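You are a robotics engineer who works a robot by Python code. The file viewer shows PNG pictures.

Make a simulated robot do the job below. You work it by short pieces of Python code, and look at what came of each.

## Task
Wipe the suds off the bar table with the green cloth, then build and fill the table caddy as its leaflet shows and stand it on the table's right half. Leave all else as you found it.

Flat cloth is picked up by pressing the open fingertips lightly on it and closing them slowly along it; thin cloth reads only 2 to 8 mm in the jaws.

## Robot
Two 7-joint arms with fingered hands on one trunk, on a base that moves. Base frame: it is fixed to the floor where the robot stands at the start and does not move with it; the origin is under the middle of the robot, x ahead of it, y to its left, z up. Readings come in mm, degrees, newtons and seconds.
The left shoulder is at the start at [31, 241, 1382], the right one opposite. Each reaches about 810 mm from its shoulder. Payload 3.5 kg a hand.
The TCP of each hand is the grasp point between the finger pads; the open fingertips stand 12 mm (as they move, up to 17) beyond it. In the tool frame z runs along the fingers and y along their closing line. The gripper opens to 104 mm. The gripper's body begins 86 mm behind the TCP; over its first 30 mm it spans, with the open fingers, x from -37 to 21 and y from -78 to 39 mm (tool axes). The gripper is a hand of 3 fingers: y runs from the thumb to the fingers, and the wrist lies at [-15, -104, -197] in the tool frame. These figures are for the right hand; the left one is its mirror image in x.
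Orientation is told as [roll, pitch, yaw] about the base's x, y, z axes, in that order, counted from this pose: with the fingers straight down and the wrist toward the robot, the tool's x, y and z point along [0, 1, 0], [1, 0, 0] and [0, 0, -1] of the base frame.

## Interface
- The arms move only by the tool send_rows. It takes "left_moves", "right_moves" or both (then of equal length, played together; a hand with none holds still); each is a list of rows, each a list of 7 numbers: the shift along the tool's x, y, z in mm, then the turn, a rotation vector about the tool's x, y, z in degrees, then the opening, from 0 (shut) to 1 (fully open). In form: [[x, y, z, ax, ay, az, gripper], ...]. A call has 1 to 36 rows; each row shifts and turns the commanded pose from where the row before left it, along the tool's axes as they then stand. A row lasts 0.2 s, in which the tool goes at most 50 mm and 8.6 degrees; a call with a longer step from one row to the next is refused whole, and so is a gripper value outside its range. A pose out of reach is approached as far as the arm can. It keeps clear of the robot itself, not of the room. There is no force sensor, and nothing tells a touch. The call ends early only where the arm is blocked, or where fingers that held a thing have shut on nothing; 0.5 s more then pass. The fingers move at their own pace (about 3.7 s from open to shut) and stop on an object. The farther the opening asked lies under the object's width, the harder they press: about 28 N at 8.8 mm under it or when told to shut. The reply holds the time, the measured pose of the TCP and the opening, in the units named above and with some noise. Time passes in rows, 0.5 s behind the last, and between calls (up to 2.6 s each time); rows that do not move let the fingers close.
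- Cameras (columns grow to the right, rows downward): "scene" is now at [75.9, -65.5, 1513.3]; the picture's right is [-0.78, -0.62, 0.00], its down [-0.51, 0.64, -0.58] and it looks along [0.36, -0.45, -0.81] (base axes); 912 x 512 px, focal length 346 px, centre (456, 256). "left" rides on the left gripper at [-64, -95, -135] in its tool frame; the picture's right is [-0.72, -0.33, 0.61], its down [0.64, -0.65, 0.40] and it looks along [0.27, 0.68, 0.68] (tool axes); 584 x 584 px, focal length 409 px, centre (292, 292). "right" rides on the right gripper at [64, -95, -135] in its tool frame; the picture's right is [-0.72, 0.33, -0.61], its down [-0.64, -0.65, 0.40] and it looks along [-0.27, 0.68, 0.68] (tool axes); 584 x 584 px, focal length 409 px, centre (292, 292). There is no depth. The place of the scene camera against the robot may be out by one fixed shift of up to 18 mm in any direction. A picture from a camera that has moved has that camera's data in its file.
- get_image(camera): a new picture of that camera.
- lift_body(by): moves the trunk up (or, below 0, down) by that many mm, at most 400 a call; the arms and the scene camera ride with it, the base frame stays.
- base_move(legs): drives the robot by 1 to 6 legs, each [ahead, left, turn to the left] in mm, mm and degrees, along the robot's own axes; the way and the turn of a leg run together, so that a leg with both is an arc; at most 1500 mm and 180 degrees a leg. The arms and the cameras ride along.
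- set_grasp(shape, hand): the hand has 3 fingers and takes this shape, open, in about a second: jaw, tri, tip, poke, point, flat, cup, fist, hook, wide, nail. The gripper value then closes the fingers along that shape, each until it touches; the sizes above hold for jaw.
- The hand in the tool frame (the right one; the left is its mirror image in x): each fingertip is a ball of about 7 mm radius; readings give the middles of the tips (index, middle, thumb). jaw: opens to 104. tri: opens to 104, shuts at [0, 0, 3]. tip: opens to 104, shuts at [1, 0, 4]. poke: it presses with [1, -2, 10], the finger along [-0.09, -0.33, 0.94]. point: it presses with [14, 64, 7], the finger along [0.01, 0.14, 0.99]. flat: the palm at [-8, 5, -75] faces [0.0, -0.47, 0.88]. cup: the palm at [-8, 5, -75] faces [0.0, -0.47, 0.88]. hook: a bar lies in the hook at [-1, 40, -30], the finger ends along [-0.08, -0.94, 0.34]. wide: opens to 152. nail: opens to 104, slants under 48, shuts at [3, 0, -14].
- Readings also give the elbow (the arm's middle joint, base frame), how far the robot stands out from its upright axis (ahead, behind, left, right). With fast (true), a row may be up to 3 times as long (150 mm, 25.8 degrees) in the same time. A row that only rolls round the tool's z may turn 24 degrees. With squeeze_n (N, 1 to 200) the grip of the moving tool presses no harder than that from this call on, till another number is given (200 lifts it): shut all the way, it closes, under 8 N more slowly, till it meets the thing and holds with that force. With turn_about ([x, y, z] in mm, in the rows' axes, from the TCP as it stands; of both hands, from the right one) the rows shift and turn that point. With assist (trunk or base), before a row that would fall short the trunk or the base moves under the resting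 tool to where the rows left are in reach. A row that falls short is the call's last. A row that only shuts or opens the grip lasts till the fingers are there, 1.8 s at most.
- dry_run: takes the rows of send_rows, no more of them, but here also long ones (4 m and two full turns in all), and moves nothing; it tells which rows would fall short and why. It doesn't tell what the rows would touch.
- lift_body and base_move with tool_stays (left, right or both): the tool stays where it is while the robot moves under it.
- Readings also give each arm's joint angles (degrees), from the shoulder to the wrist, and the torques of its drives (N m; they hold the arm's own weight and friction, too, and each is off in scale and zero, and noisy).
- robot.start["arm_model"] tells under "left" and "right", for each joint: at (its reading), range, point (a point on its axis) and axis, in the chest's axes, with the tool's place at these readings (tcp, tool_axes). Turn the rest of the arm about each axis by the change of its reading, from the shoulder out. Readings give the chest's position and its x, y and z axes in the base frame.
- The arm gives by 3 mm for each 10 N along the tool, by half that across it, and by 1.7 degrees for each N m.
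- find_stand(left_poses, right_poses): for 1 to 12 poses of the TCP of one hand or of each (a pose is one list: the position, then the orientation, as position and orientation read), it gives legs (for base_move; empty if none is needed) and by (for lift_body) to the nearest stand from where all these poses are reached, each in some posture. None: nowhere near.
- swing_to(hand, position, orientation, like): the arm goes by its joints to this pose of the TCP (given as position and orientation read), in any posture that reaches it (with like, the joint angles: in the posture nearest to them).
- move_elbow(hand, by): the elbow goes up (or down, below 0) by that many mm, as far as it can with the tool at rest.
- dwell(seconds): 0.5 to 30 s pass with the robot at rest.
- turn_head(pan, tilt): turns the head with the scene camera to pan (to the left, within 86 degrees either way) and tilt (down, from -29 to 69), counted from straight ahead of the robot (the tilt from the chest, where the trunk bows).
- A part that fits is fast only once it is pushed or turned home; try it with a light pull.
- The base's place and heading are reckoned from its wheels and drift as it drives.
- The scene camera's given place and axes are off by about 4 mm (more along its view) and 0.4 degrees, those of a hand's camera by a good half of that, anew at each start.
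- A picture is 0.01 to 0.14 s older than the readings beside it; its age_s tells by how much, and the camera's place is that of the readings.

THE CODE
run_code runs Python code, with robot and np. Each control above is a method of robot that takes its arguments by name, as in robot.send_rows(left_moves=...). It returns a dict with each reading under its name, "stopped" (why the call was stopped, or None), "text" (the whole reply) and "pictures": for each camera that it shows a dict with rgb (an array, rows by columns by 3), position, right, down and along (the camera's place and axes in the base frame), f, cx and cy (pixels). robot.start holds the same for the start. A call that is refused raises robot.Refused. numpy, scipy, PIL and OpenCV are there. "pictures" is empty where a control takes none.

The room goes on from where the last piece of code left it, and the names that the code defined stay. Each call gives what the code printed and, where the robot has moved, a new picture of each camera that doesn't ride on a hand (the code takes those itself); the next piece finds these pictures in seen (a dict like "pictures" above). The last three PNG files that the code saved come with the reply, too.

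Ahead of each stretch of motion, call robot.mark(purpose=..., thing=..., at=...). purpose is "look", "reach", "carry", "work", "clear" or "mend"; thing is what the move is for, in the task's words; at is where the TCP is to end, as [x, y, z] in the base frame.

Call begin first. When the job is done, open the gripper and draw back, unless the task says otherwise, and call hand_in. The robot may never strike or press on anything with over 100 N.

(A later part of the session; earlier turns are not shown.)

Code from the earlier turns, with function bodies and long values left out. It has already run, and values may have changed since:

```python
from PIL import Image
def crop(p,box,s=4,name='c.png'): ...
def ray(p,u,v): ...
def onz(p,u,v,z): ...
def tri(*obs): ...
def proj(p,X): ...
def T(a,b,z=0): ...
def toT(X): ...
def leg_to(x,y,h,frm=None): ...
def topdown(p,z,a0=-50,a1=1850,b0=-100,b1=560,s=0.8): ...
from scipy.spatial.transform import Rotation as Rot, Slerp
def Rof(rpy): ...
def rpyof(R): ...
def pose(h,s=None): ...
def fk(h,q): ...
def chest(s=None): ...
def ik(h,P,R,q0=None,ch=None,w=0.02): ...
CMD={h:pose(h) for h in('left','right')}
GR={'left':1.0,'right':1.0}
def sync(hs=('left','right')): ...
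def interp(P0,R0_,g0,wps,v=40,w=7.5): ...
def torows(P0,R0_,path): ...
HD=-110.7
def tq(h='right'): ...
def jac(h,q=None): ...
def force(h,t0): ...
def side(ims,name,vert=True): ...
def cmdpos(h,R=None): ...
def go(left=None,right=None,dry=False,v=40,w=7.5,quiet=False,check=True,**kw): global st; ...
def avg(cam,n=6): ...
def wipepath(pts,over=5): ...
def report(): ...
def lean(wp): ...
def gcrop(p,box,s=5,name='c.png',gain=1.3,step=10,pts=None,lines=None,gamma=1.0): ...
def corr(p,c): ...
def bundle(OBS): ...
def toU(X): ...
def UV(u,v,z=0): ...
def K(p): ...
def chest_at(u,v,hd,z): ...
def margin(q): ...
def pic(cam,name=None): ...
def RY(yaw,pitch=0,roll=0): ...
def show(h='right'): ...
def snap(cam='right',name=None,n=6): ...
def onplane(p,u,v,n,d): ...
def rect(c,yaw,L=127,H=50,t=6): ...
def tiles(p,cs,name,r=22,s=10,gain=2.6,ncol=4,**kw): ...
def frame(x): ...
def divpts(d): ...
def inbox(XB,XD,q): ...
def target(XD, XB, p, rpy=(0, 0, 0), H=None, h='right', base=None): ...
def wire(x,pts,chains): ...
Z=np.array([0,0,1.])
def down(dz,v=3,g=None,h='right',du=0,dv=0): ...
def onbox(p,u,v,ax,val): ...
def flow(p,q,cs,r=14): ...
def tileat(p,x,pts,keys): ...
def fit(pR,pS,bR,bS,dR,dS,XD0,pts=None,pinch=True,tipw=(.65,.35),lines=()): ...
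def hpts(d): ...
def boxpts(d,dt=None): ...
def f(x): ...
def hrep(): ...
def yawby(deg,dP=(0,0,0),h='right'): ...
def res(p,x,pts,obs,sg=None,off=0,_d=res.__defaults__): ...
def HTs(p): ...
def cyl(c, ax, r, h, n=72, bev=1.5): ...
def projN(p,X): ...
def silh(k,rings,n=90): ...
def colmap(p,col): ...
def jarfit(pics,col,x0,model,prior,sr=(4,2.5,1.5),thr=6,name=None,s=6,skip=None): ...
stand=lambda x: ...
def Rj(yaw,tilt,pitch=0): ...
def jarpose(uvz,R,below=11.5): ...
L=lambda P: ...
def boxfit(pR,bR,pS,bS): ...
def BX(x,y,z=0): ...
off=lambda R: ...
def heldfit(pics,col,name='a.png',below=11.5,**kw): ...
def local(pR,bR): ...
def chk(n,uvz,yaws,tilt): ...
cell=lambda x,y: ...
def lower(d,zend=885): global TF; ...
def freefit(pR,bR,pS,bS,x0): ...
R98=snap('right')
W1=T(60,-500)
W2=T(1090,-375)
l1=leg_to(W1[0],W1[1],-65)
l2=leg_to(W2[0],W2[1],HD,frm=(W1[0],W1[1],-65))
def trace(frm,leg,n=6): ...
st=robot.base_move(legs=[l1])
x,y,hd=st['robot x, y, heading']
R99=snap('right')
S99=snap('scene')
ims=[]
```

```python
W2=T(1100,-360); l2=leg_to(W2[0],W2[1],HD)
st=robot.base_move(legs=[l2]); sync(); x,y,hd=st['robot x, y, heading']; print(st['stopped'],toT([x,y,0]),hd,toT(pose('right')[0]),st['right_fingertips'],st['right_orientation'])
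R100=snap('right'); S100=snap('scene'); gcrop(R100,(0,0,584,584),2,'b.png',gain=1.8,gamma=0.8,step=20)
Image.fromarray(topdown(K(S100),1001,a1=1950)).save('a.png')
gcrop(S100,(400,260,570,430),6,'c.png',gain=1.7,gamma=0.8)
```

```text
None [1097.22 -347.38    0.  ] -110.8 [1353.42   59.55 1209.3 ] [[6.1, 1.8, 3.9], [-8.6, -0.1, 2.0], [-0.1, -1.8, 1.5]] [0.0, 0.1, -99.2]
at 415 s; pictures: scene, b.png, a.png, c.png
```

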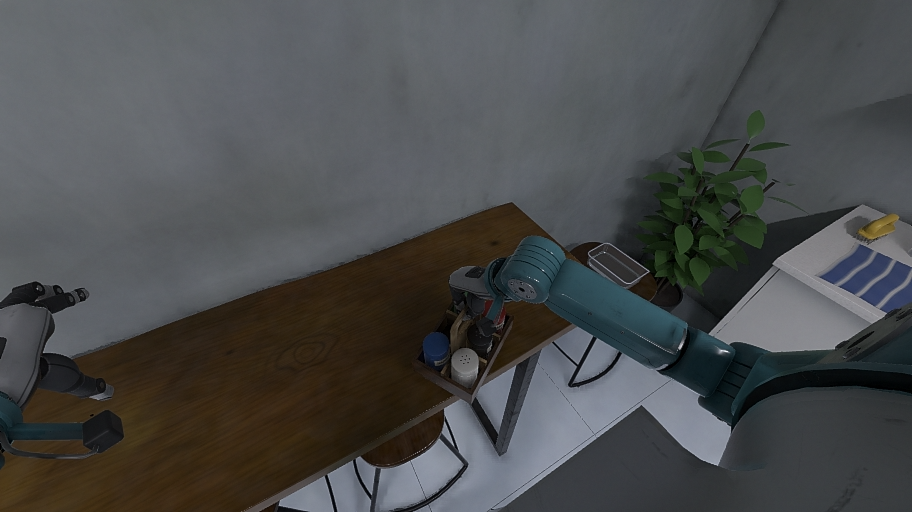

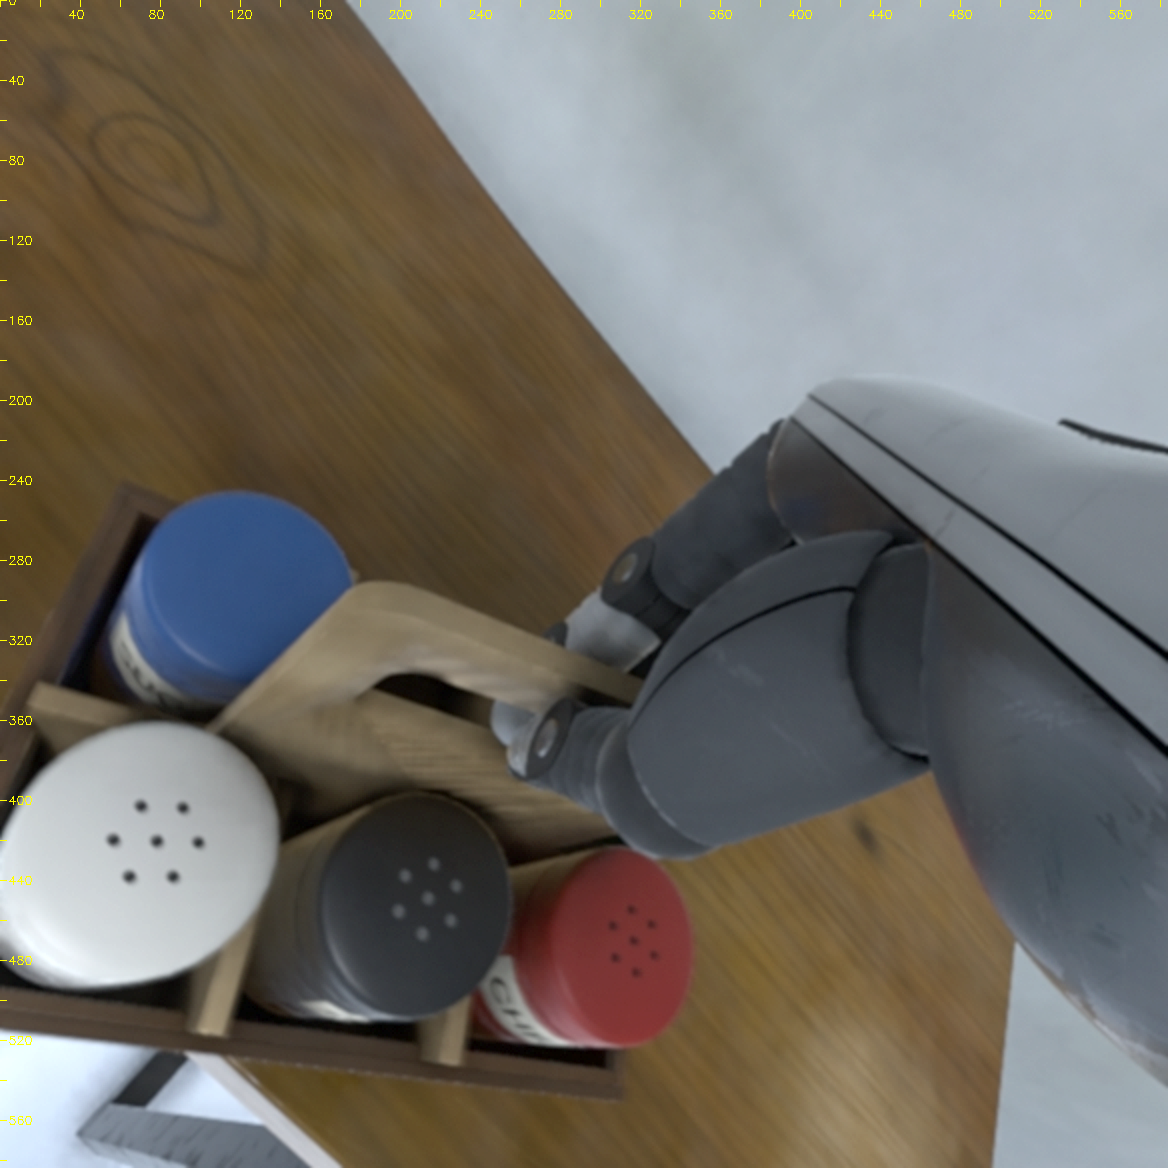

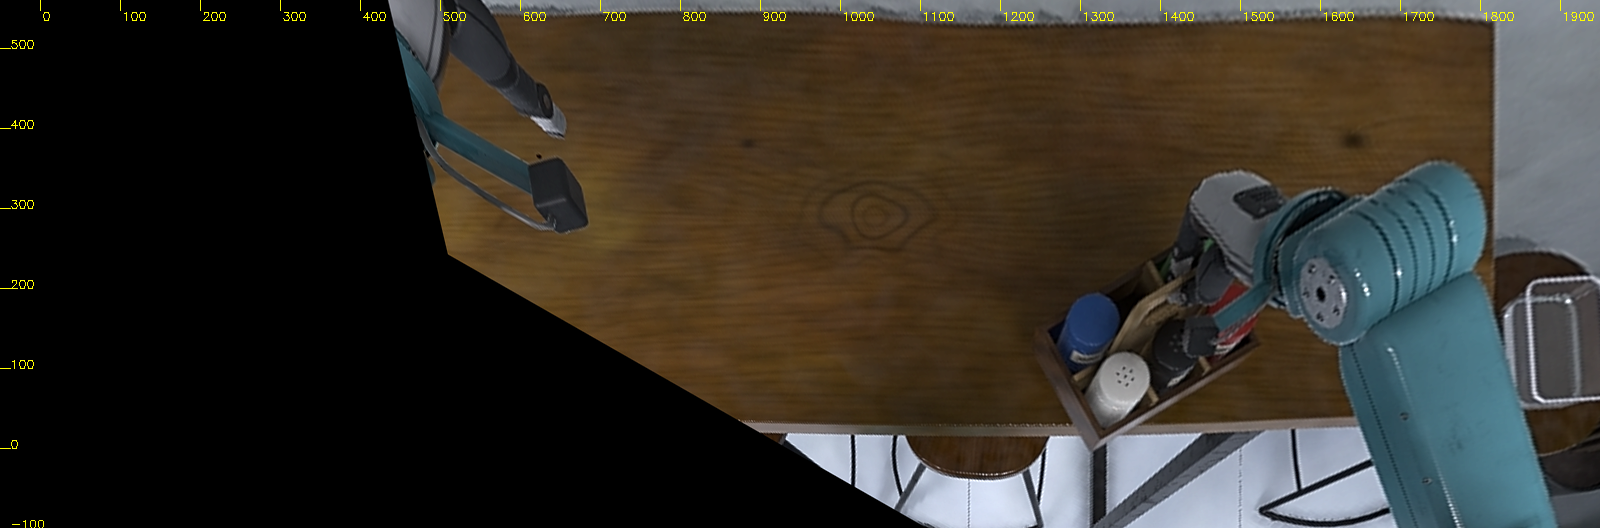

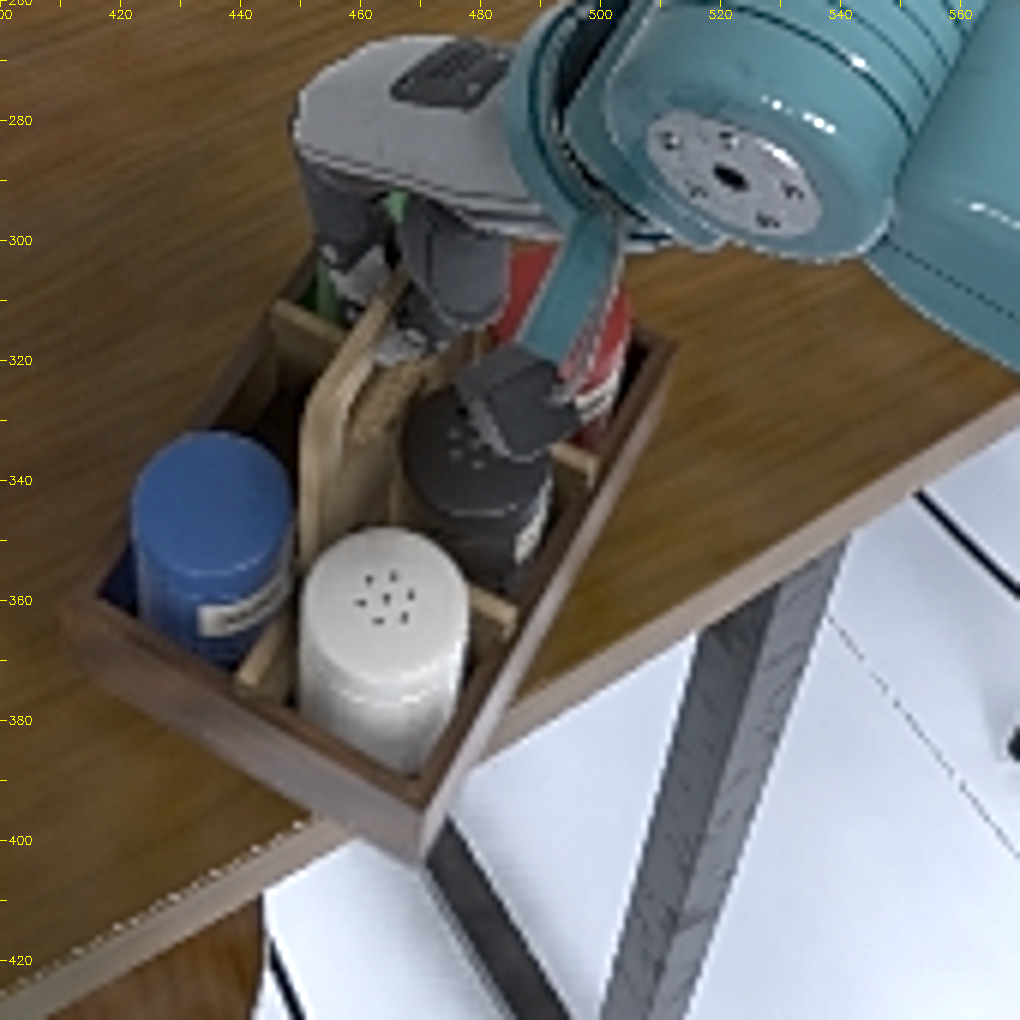

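```python
Rt=Rot.from_euler('z',-31,degrees=True).as_matrix()@CMD['right'][1]; Pt=T(1360,250,1136)
robot.mark(purpose='carry',thing='table caddy',at=L(Pt))
path=[(T(1354,75,1209),None,0,8),(T(1359,232,1180),Rt,0,18),(T(1360,250,1166),None,0,8)]
if go(right=path+[(Pt,None,0,4)],dry=True,w=4):
    go(right=path,w=4); TF=np.array(st['right_joint torques']); R101=snap('right')
    go(right=[(Pt+14*Z,None,0,5),(Pt,None,0,2.5)]); print(st['right_fingertips'],force('right',TF))
    R102=snap('right'); S102=snap('scene')
    side([gcrop(p,(0,184,400,584),2.2,None,gain=2.2,gamma=0.8,step=20) for p in(R101,R102)],'b.png',False)
    c=proj(K(S102),Pt-70*Z).astype(int); gcrop(S102,(c[0]-70,c[1]-70,c[0]+70,c[1]+70),7,'c.png',gain=2,gamma=0.8)
```

```text
22 rows (step 1 ) ['every row is in reach']
right pos [-2210.7   165.2  1165.8] err [-0.13  0.34 -0.2 ] rpy [-0.1, 0.1, -129.8] gap 0.0 q [36.2, 11.9, -22.0, 59.5, 0.8, -60.1, 36.9]
right pos [-2212.5   164.6  1140.5] err [-1.93 -0.26  4.5 ] rpy [0.0, -0.2, -129.9] gap 0.0 q [36.9, 10.5, -22.3, 52.4, -0.4, -54.0, 37.9]
[[6.1, 1.8, 3.9], [-8.6, -0.1, 2.0], [-0.1, -1.8, 1.5]] [-1.3   0.24  7.16]
at 421 s; pictures: scene, b.png, c.png
```

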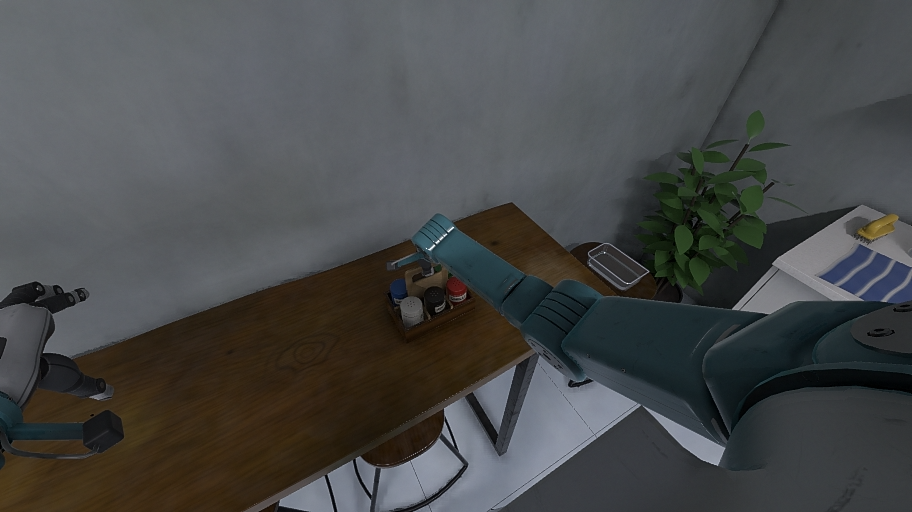

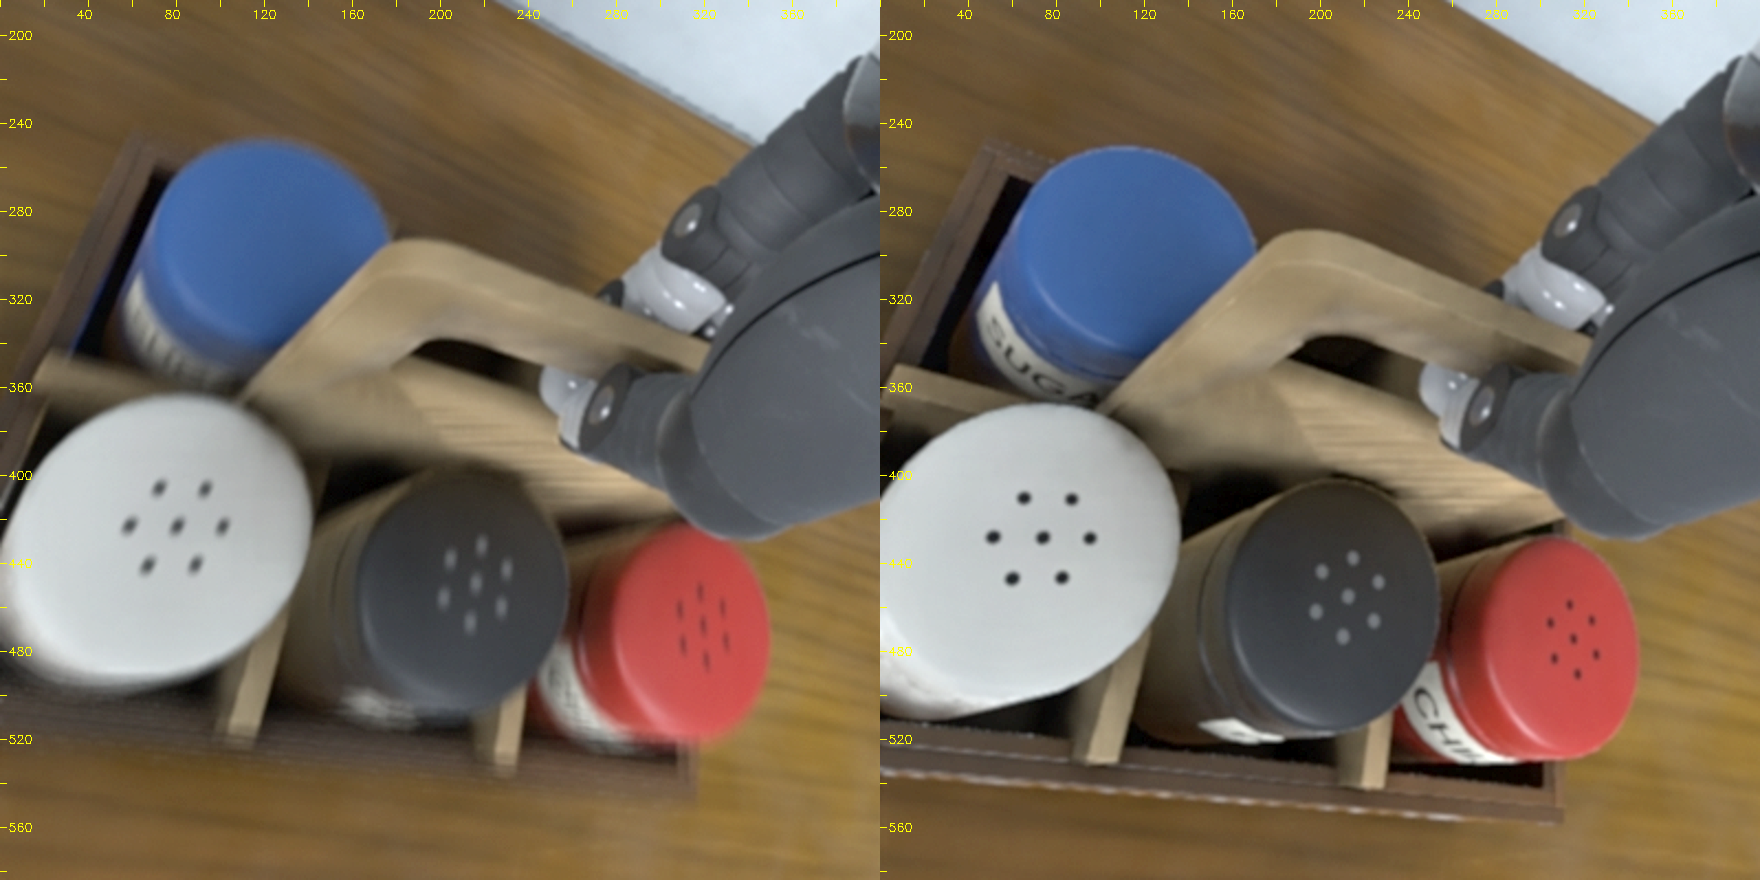

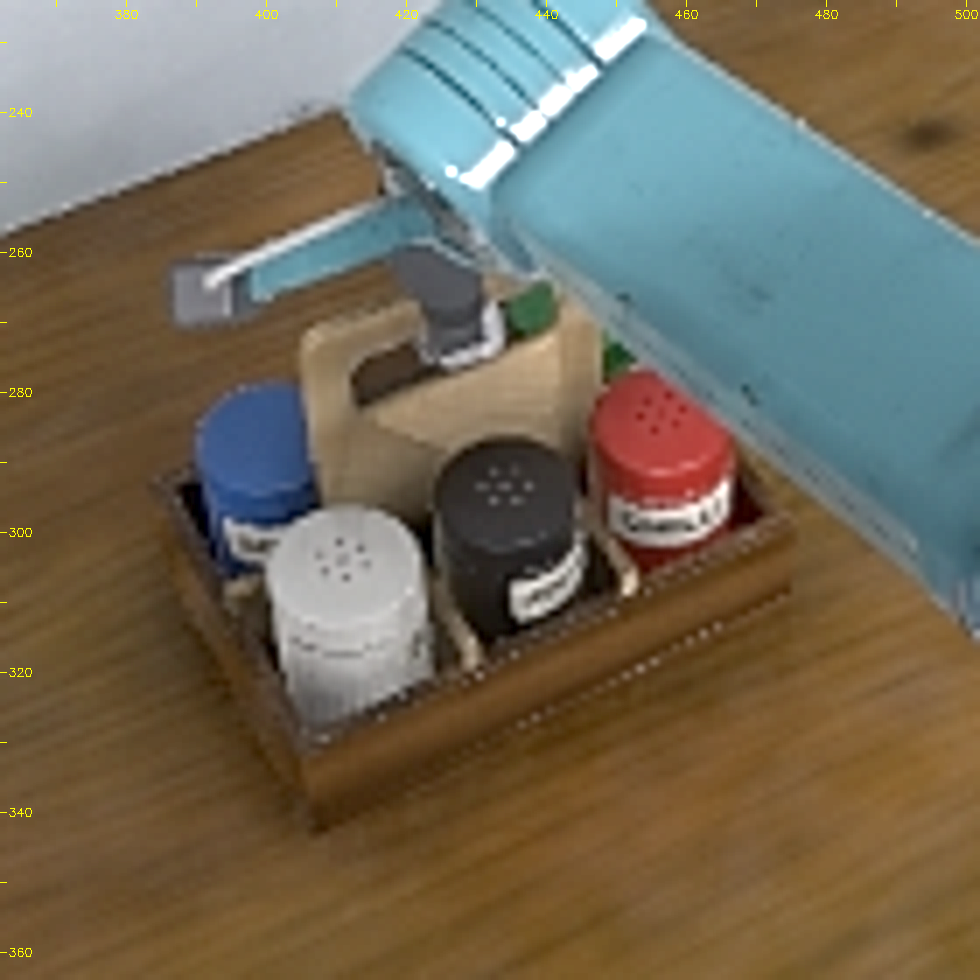

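```python
Pe=T(1420,0,1245)
robot.mark(purpose='clear',thing='table caddy',at=L(Pe))
path=[(Pt+62*Z,None,0.6,20),(T(1375,180,1235),None,0.8,40),(Pe,Rot.from_euler('z',15,degrees=True).as_matrix()@Rt,1.0,40)]
if go(right=path,dry=True):
    go(right=[(None,None,0.45)])
    if st['right_finger_gap']>35:
        go(right=path)
    R103=snap('right'); S103=snap('scene')
    gcrop(R103,(0,0,584,584),1.8,'b.png',gain=2.0,gamma=0.8,step=20)
    gcrop(S103,(c[0]-70,c[1]-70,c[0]+70,c[1]+70),7,'c.png',gain=2,gamma=0.8)
    Image.fromarray(topdown(K(S103),1001,a1=1950)).save('a.png')
```

```text
12 rows (step 1 ) ['every row is in reach']
right pos [-2211.3   164.9  1135.8] err [-0.73  0.04 -0.2 ] rpy [-0.1, -0.1, -129.9] gap 45.3 q [37.0, 10.3, -22.4, 51.5, -0.6, -53.5, 38.0]
right pos [-2179.6   419.2  1245.5] err [-1.27 -0.73  0.5 ] rpy [0.2, -0.3, -115.3] gap 98.5 q [-14.9, 39.8, 0.6, 131.3, 22.2, -75.0, 30.0]
at 426 s; pictures: scene, b.png, c.png, a.png
```

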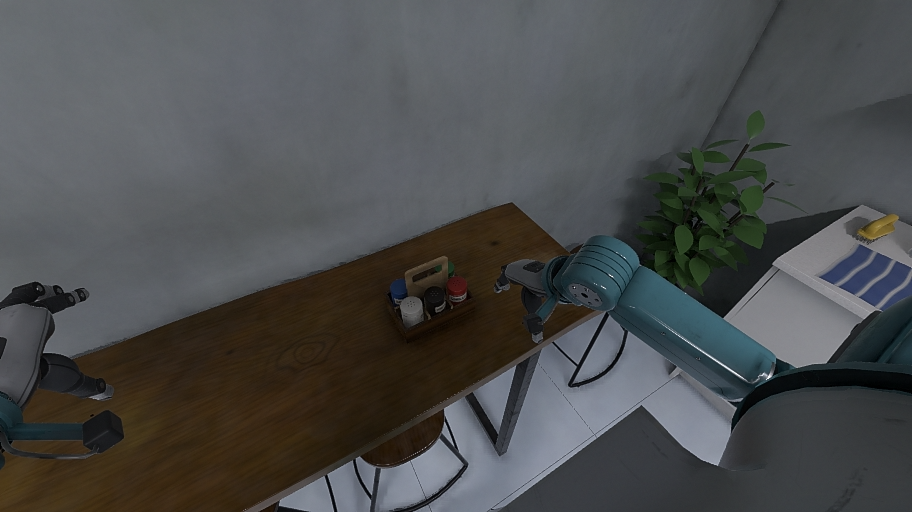

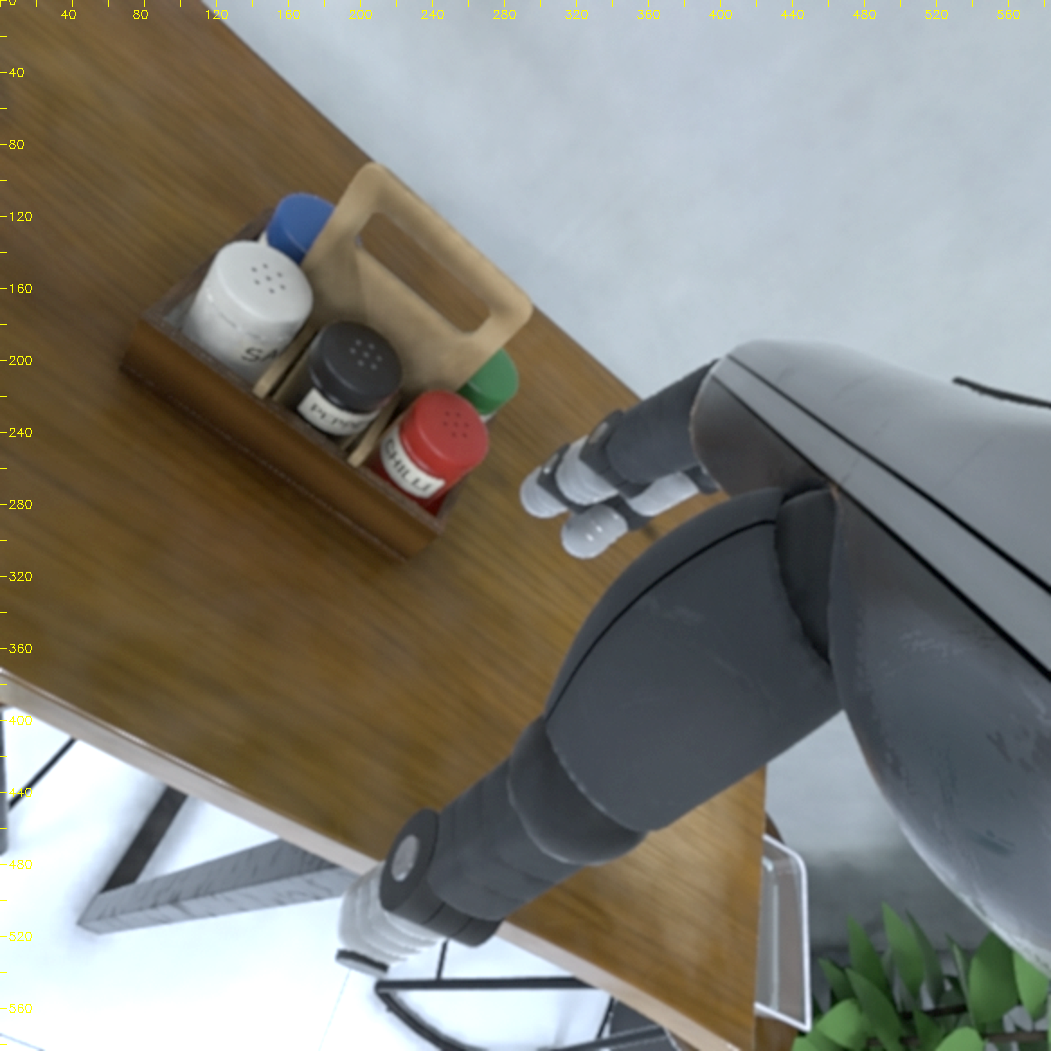

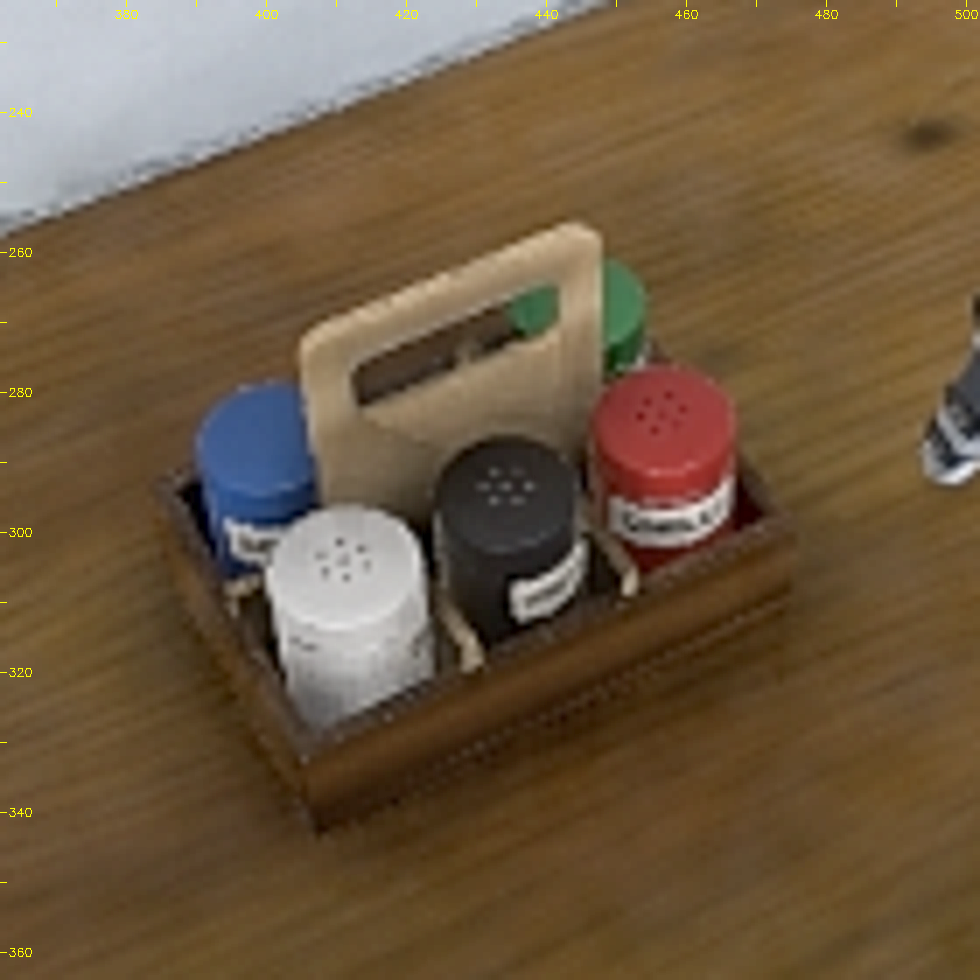

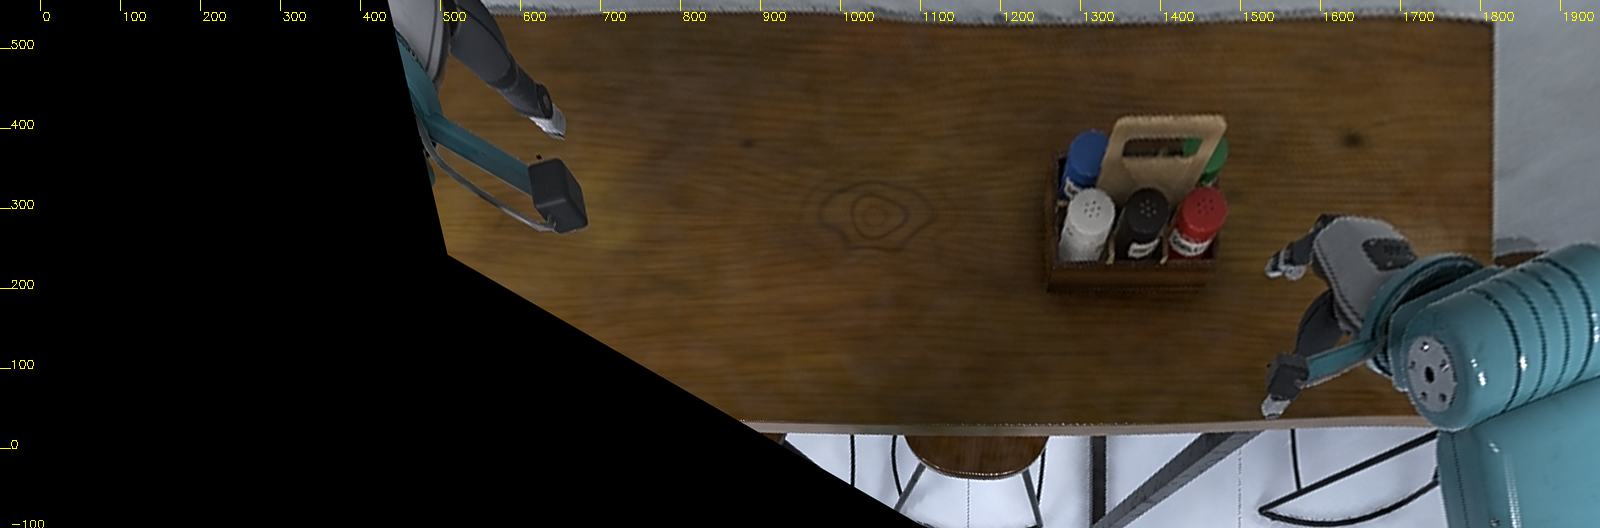

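```python
Lf=snap('left'); gcrop(Lf,(0,0,584,584),1.8,'b.png',gain=1.8,gamma=0.8,step=20)
gcrop(S103,(0,190,620,512),2.6,'a.png',gain=2.4,gamma=0.9,step=20)
```

```text
at 426 s; pictures: b.png, a.png
```

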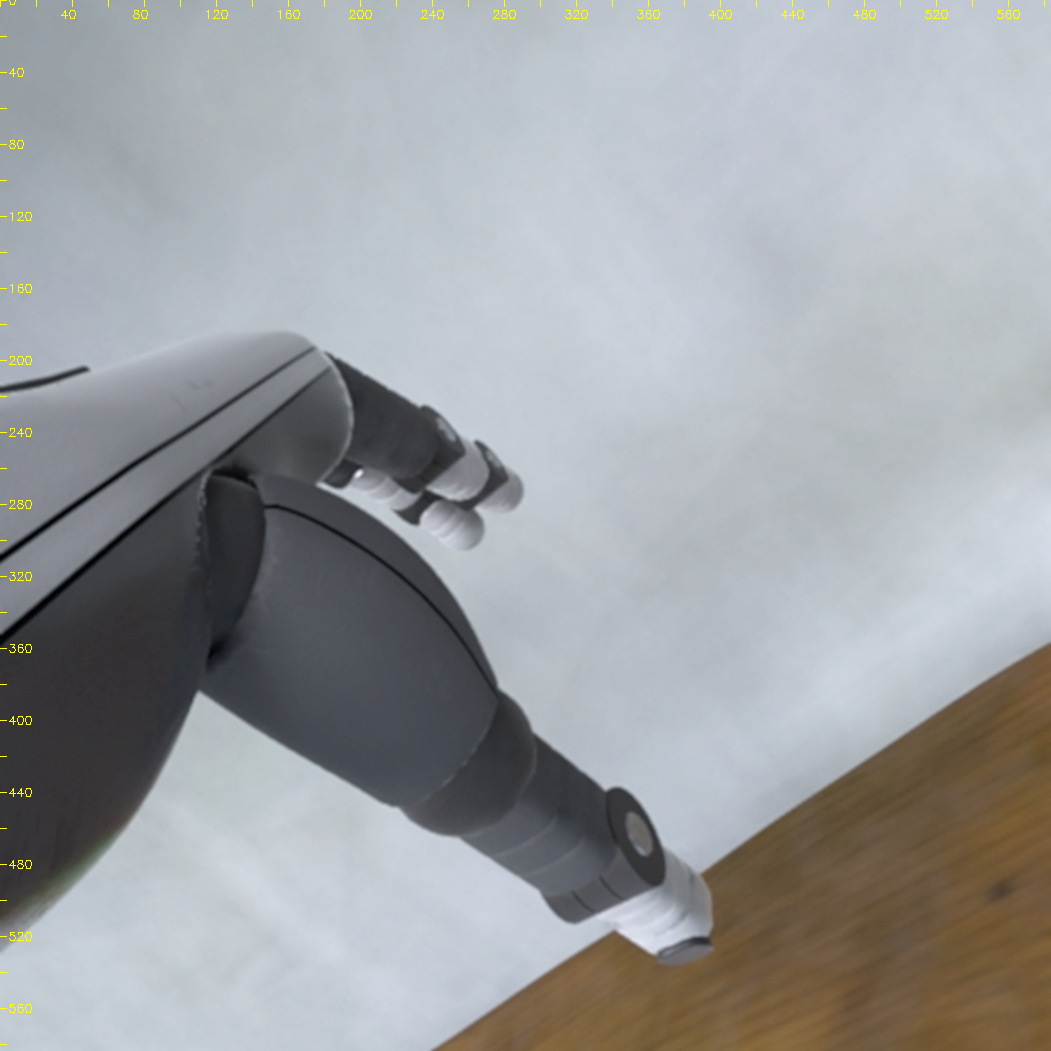

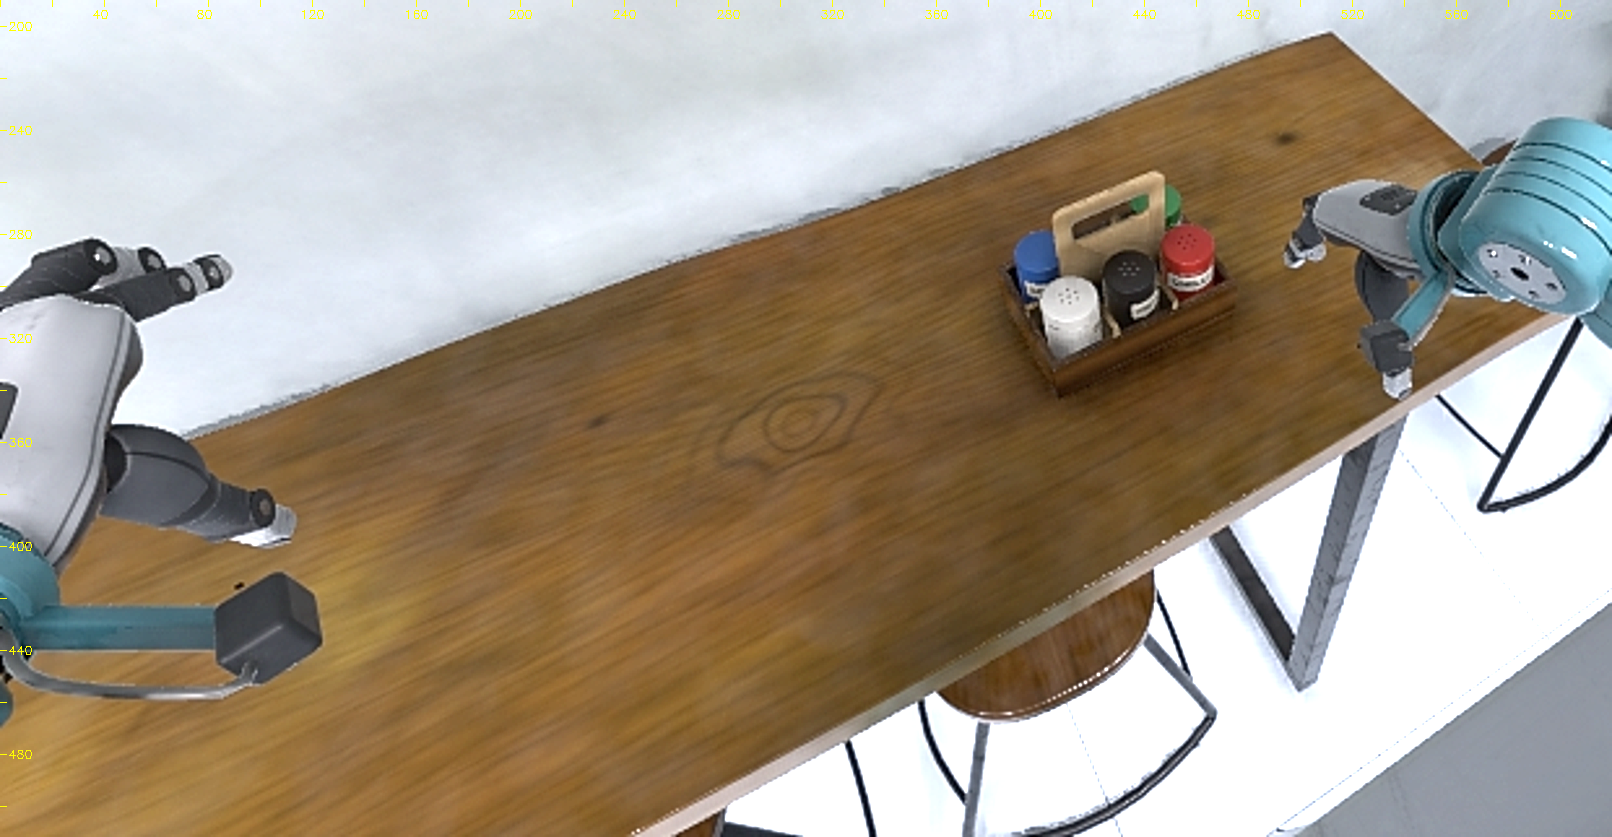

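Request:
hand_in()

```text
Handed in.
```

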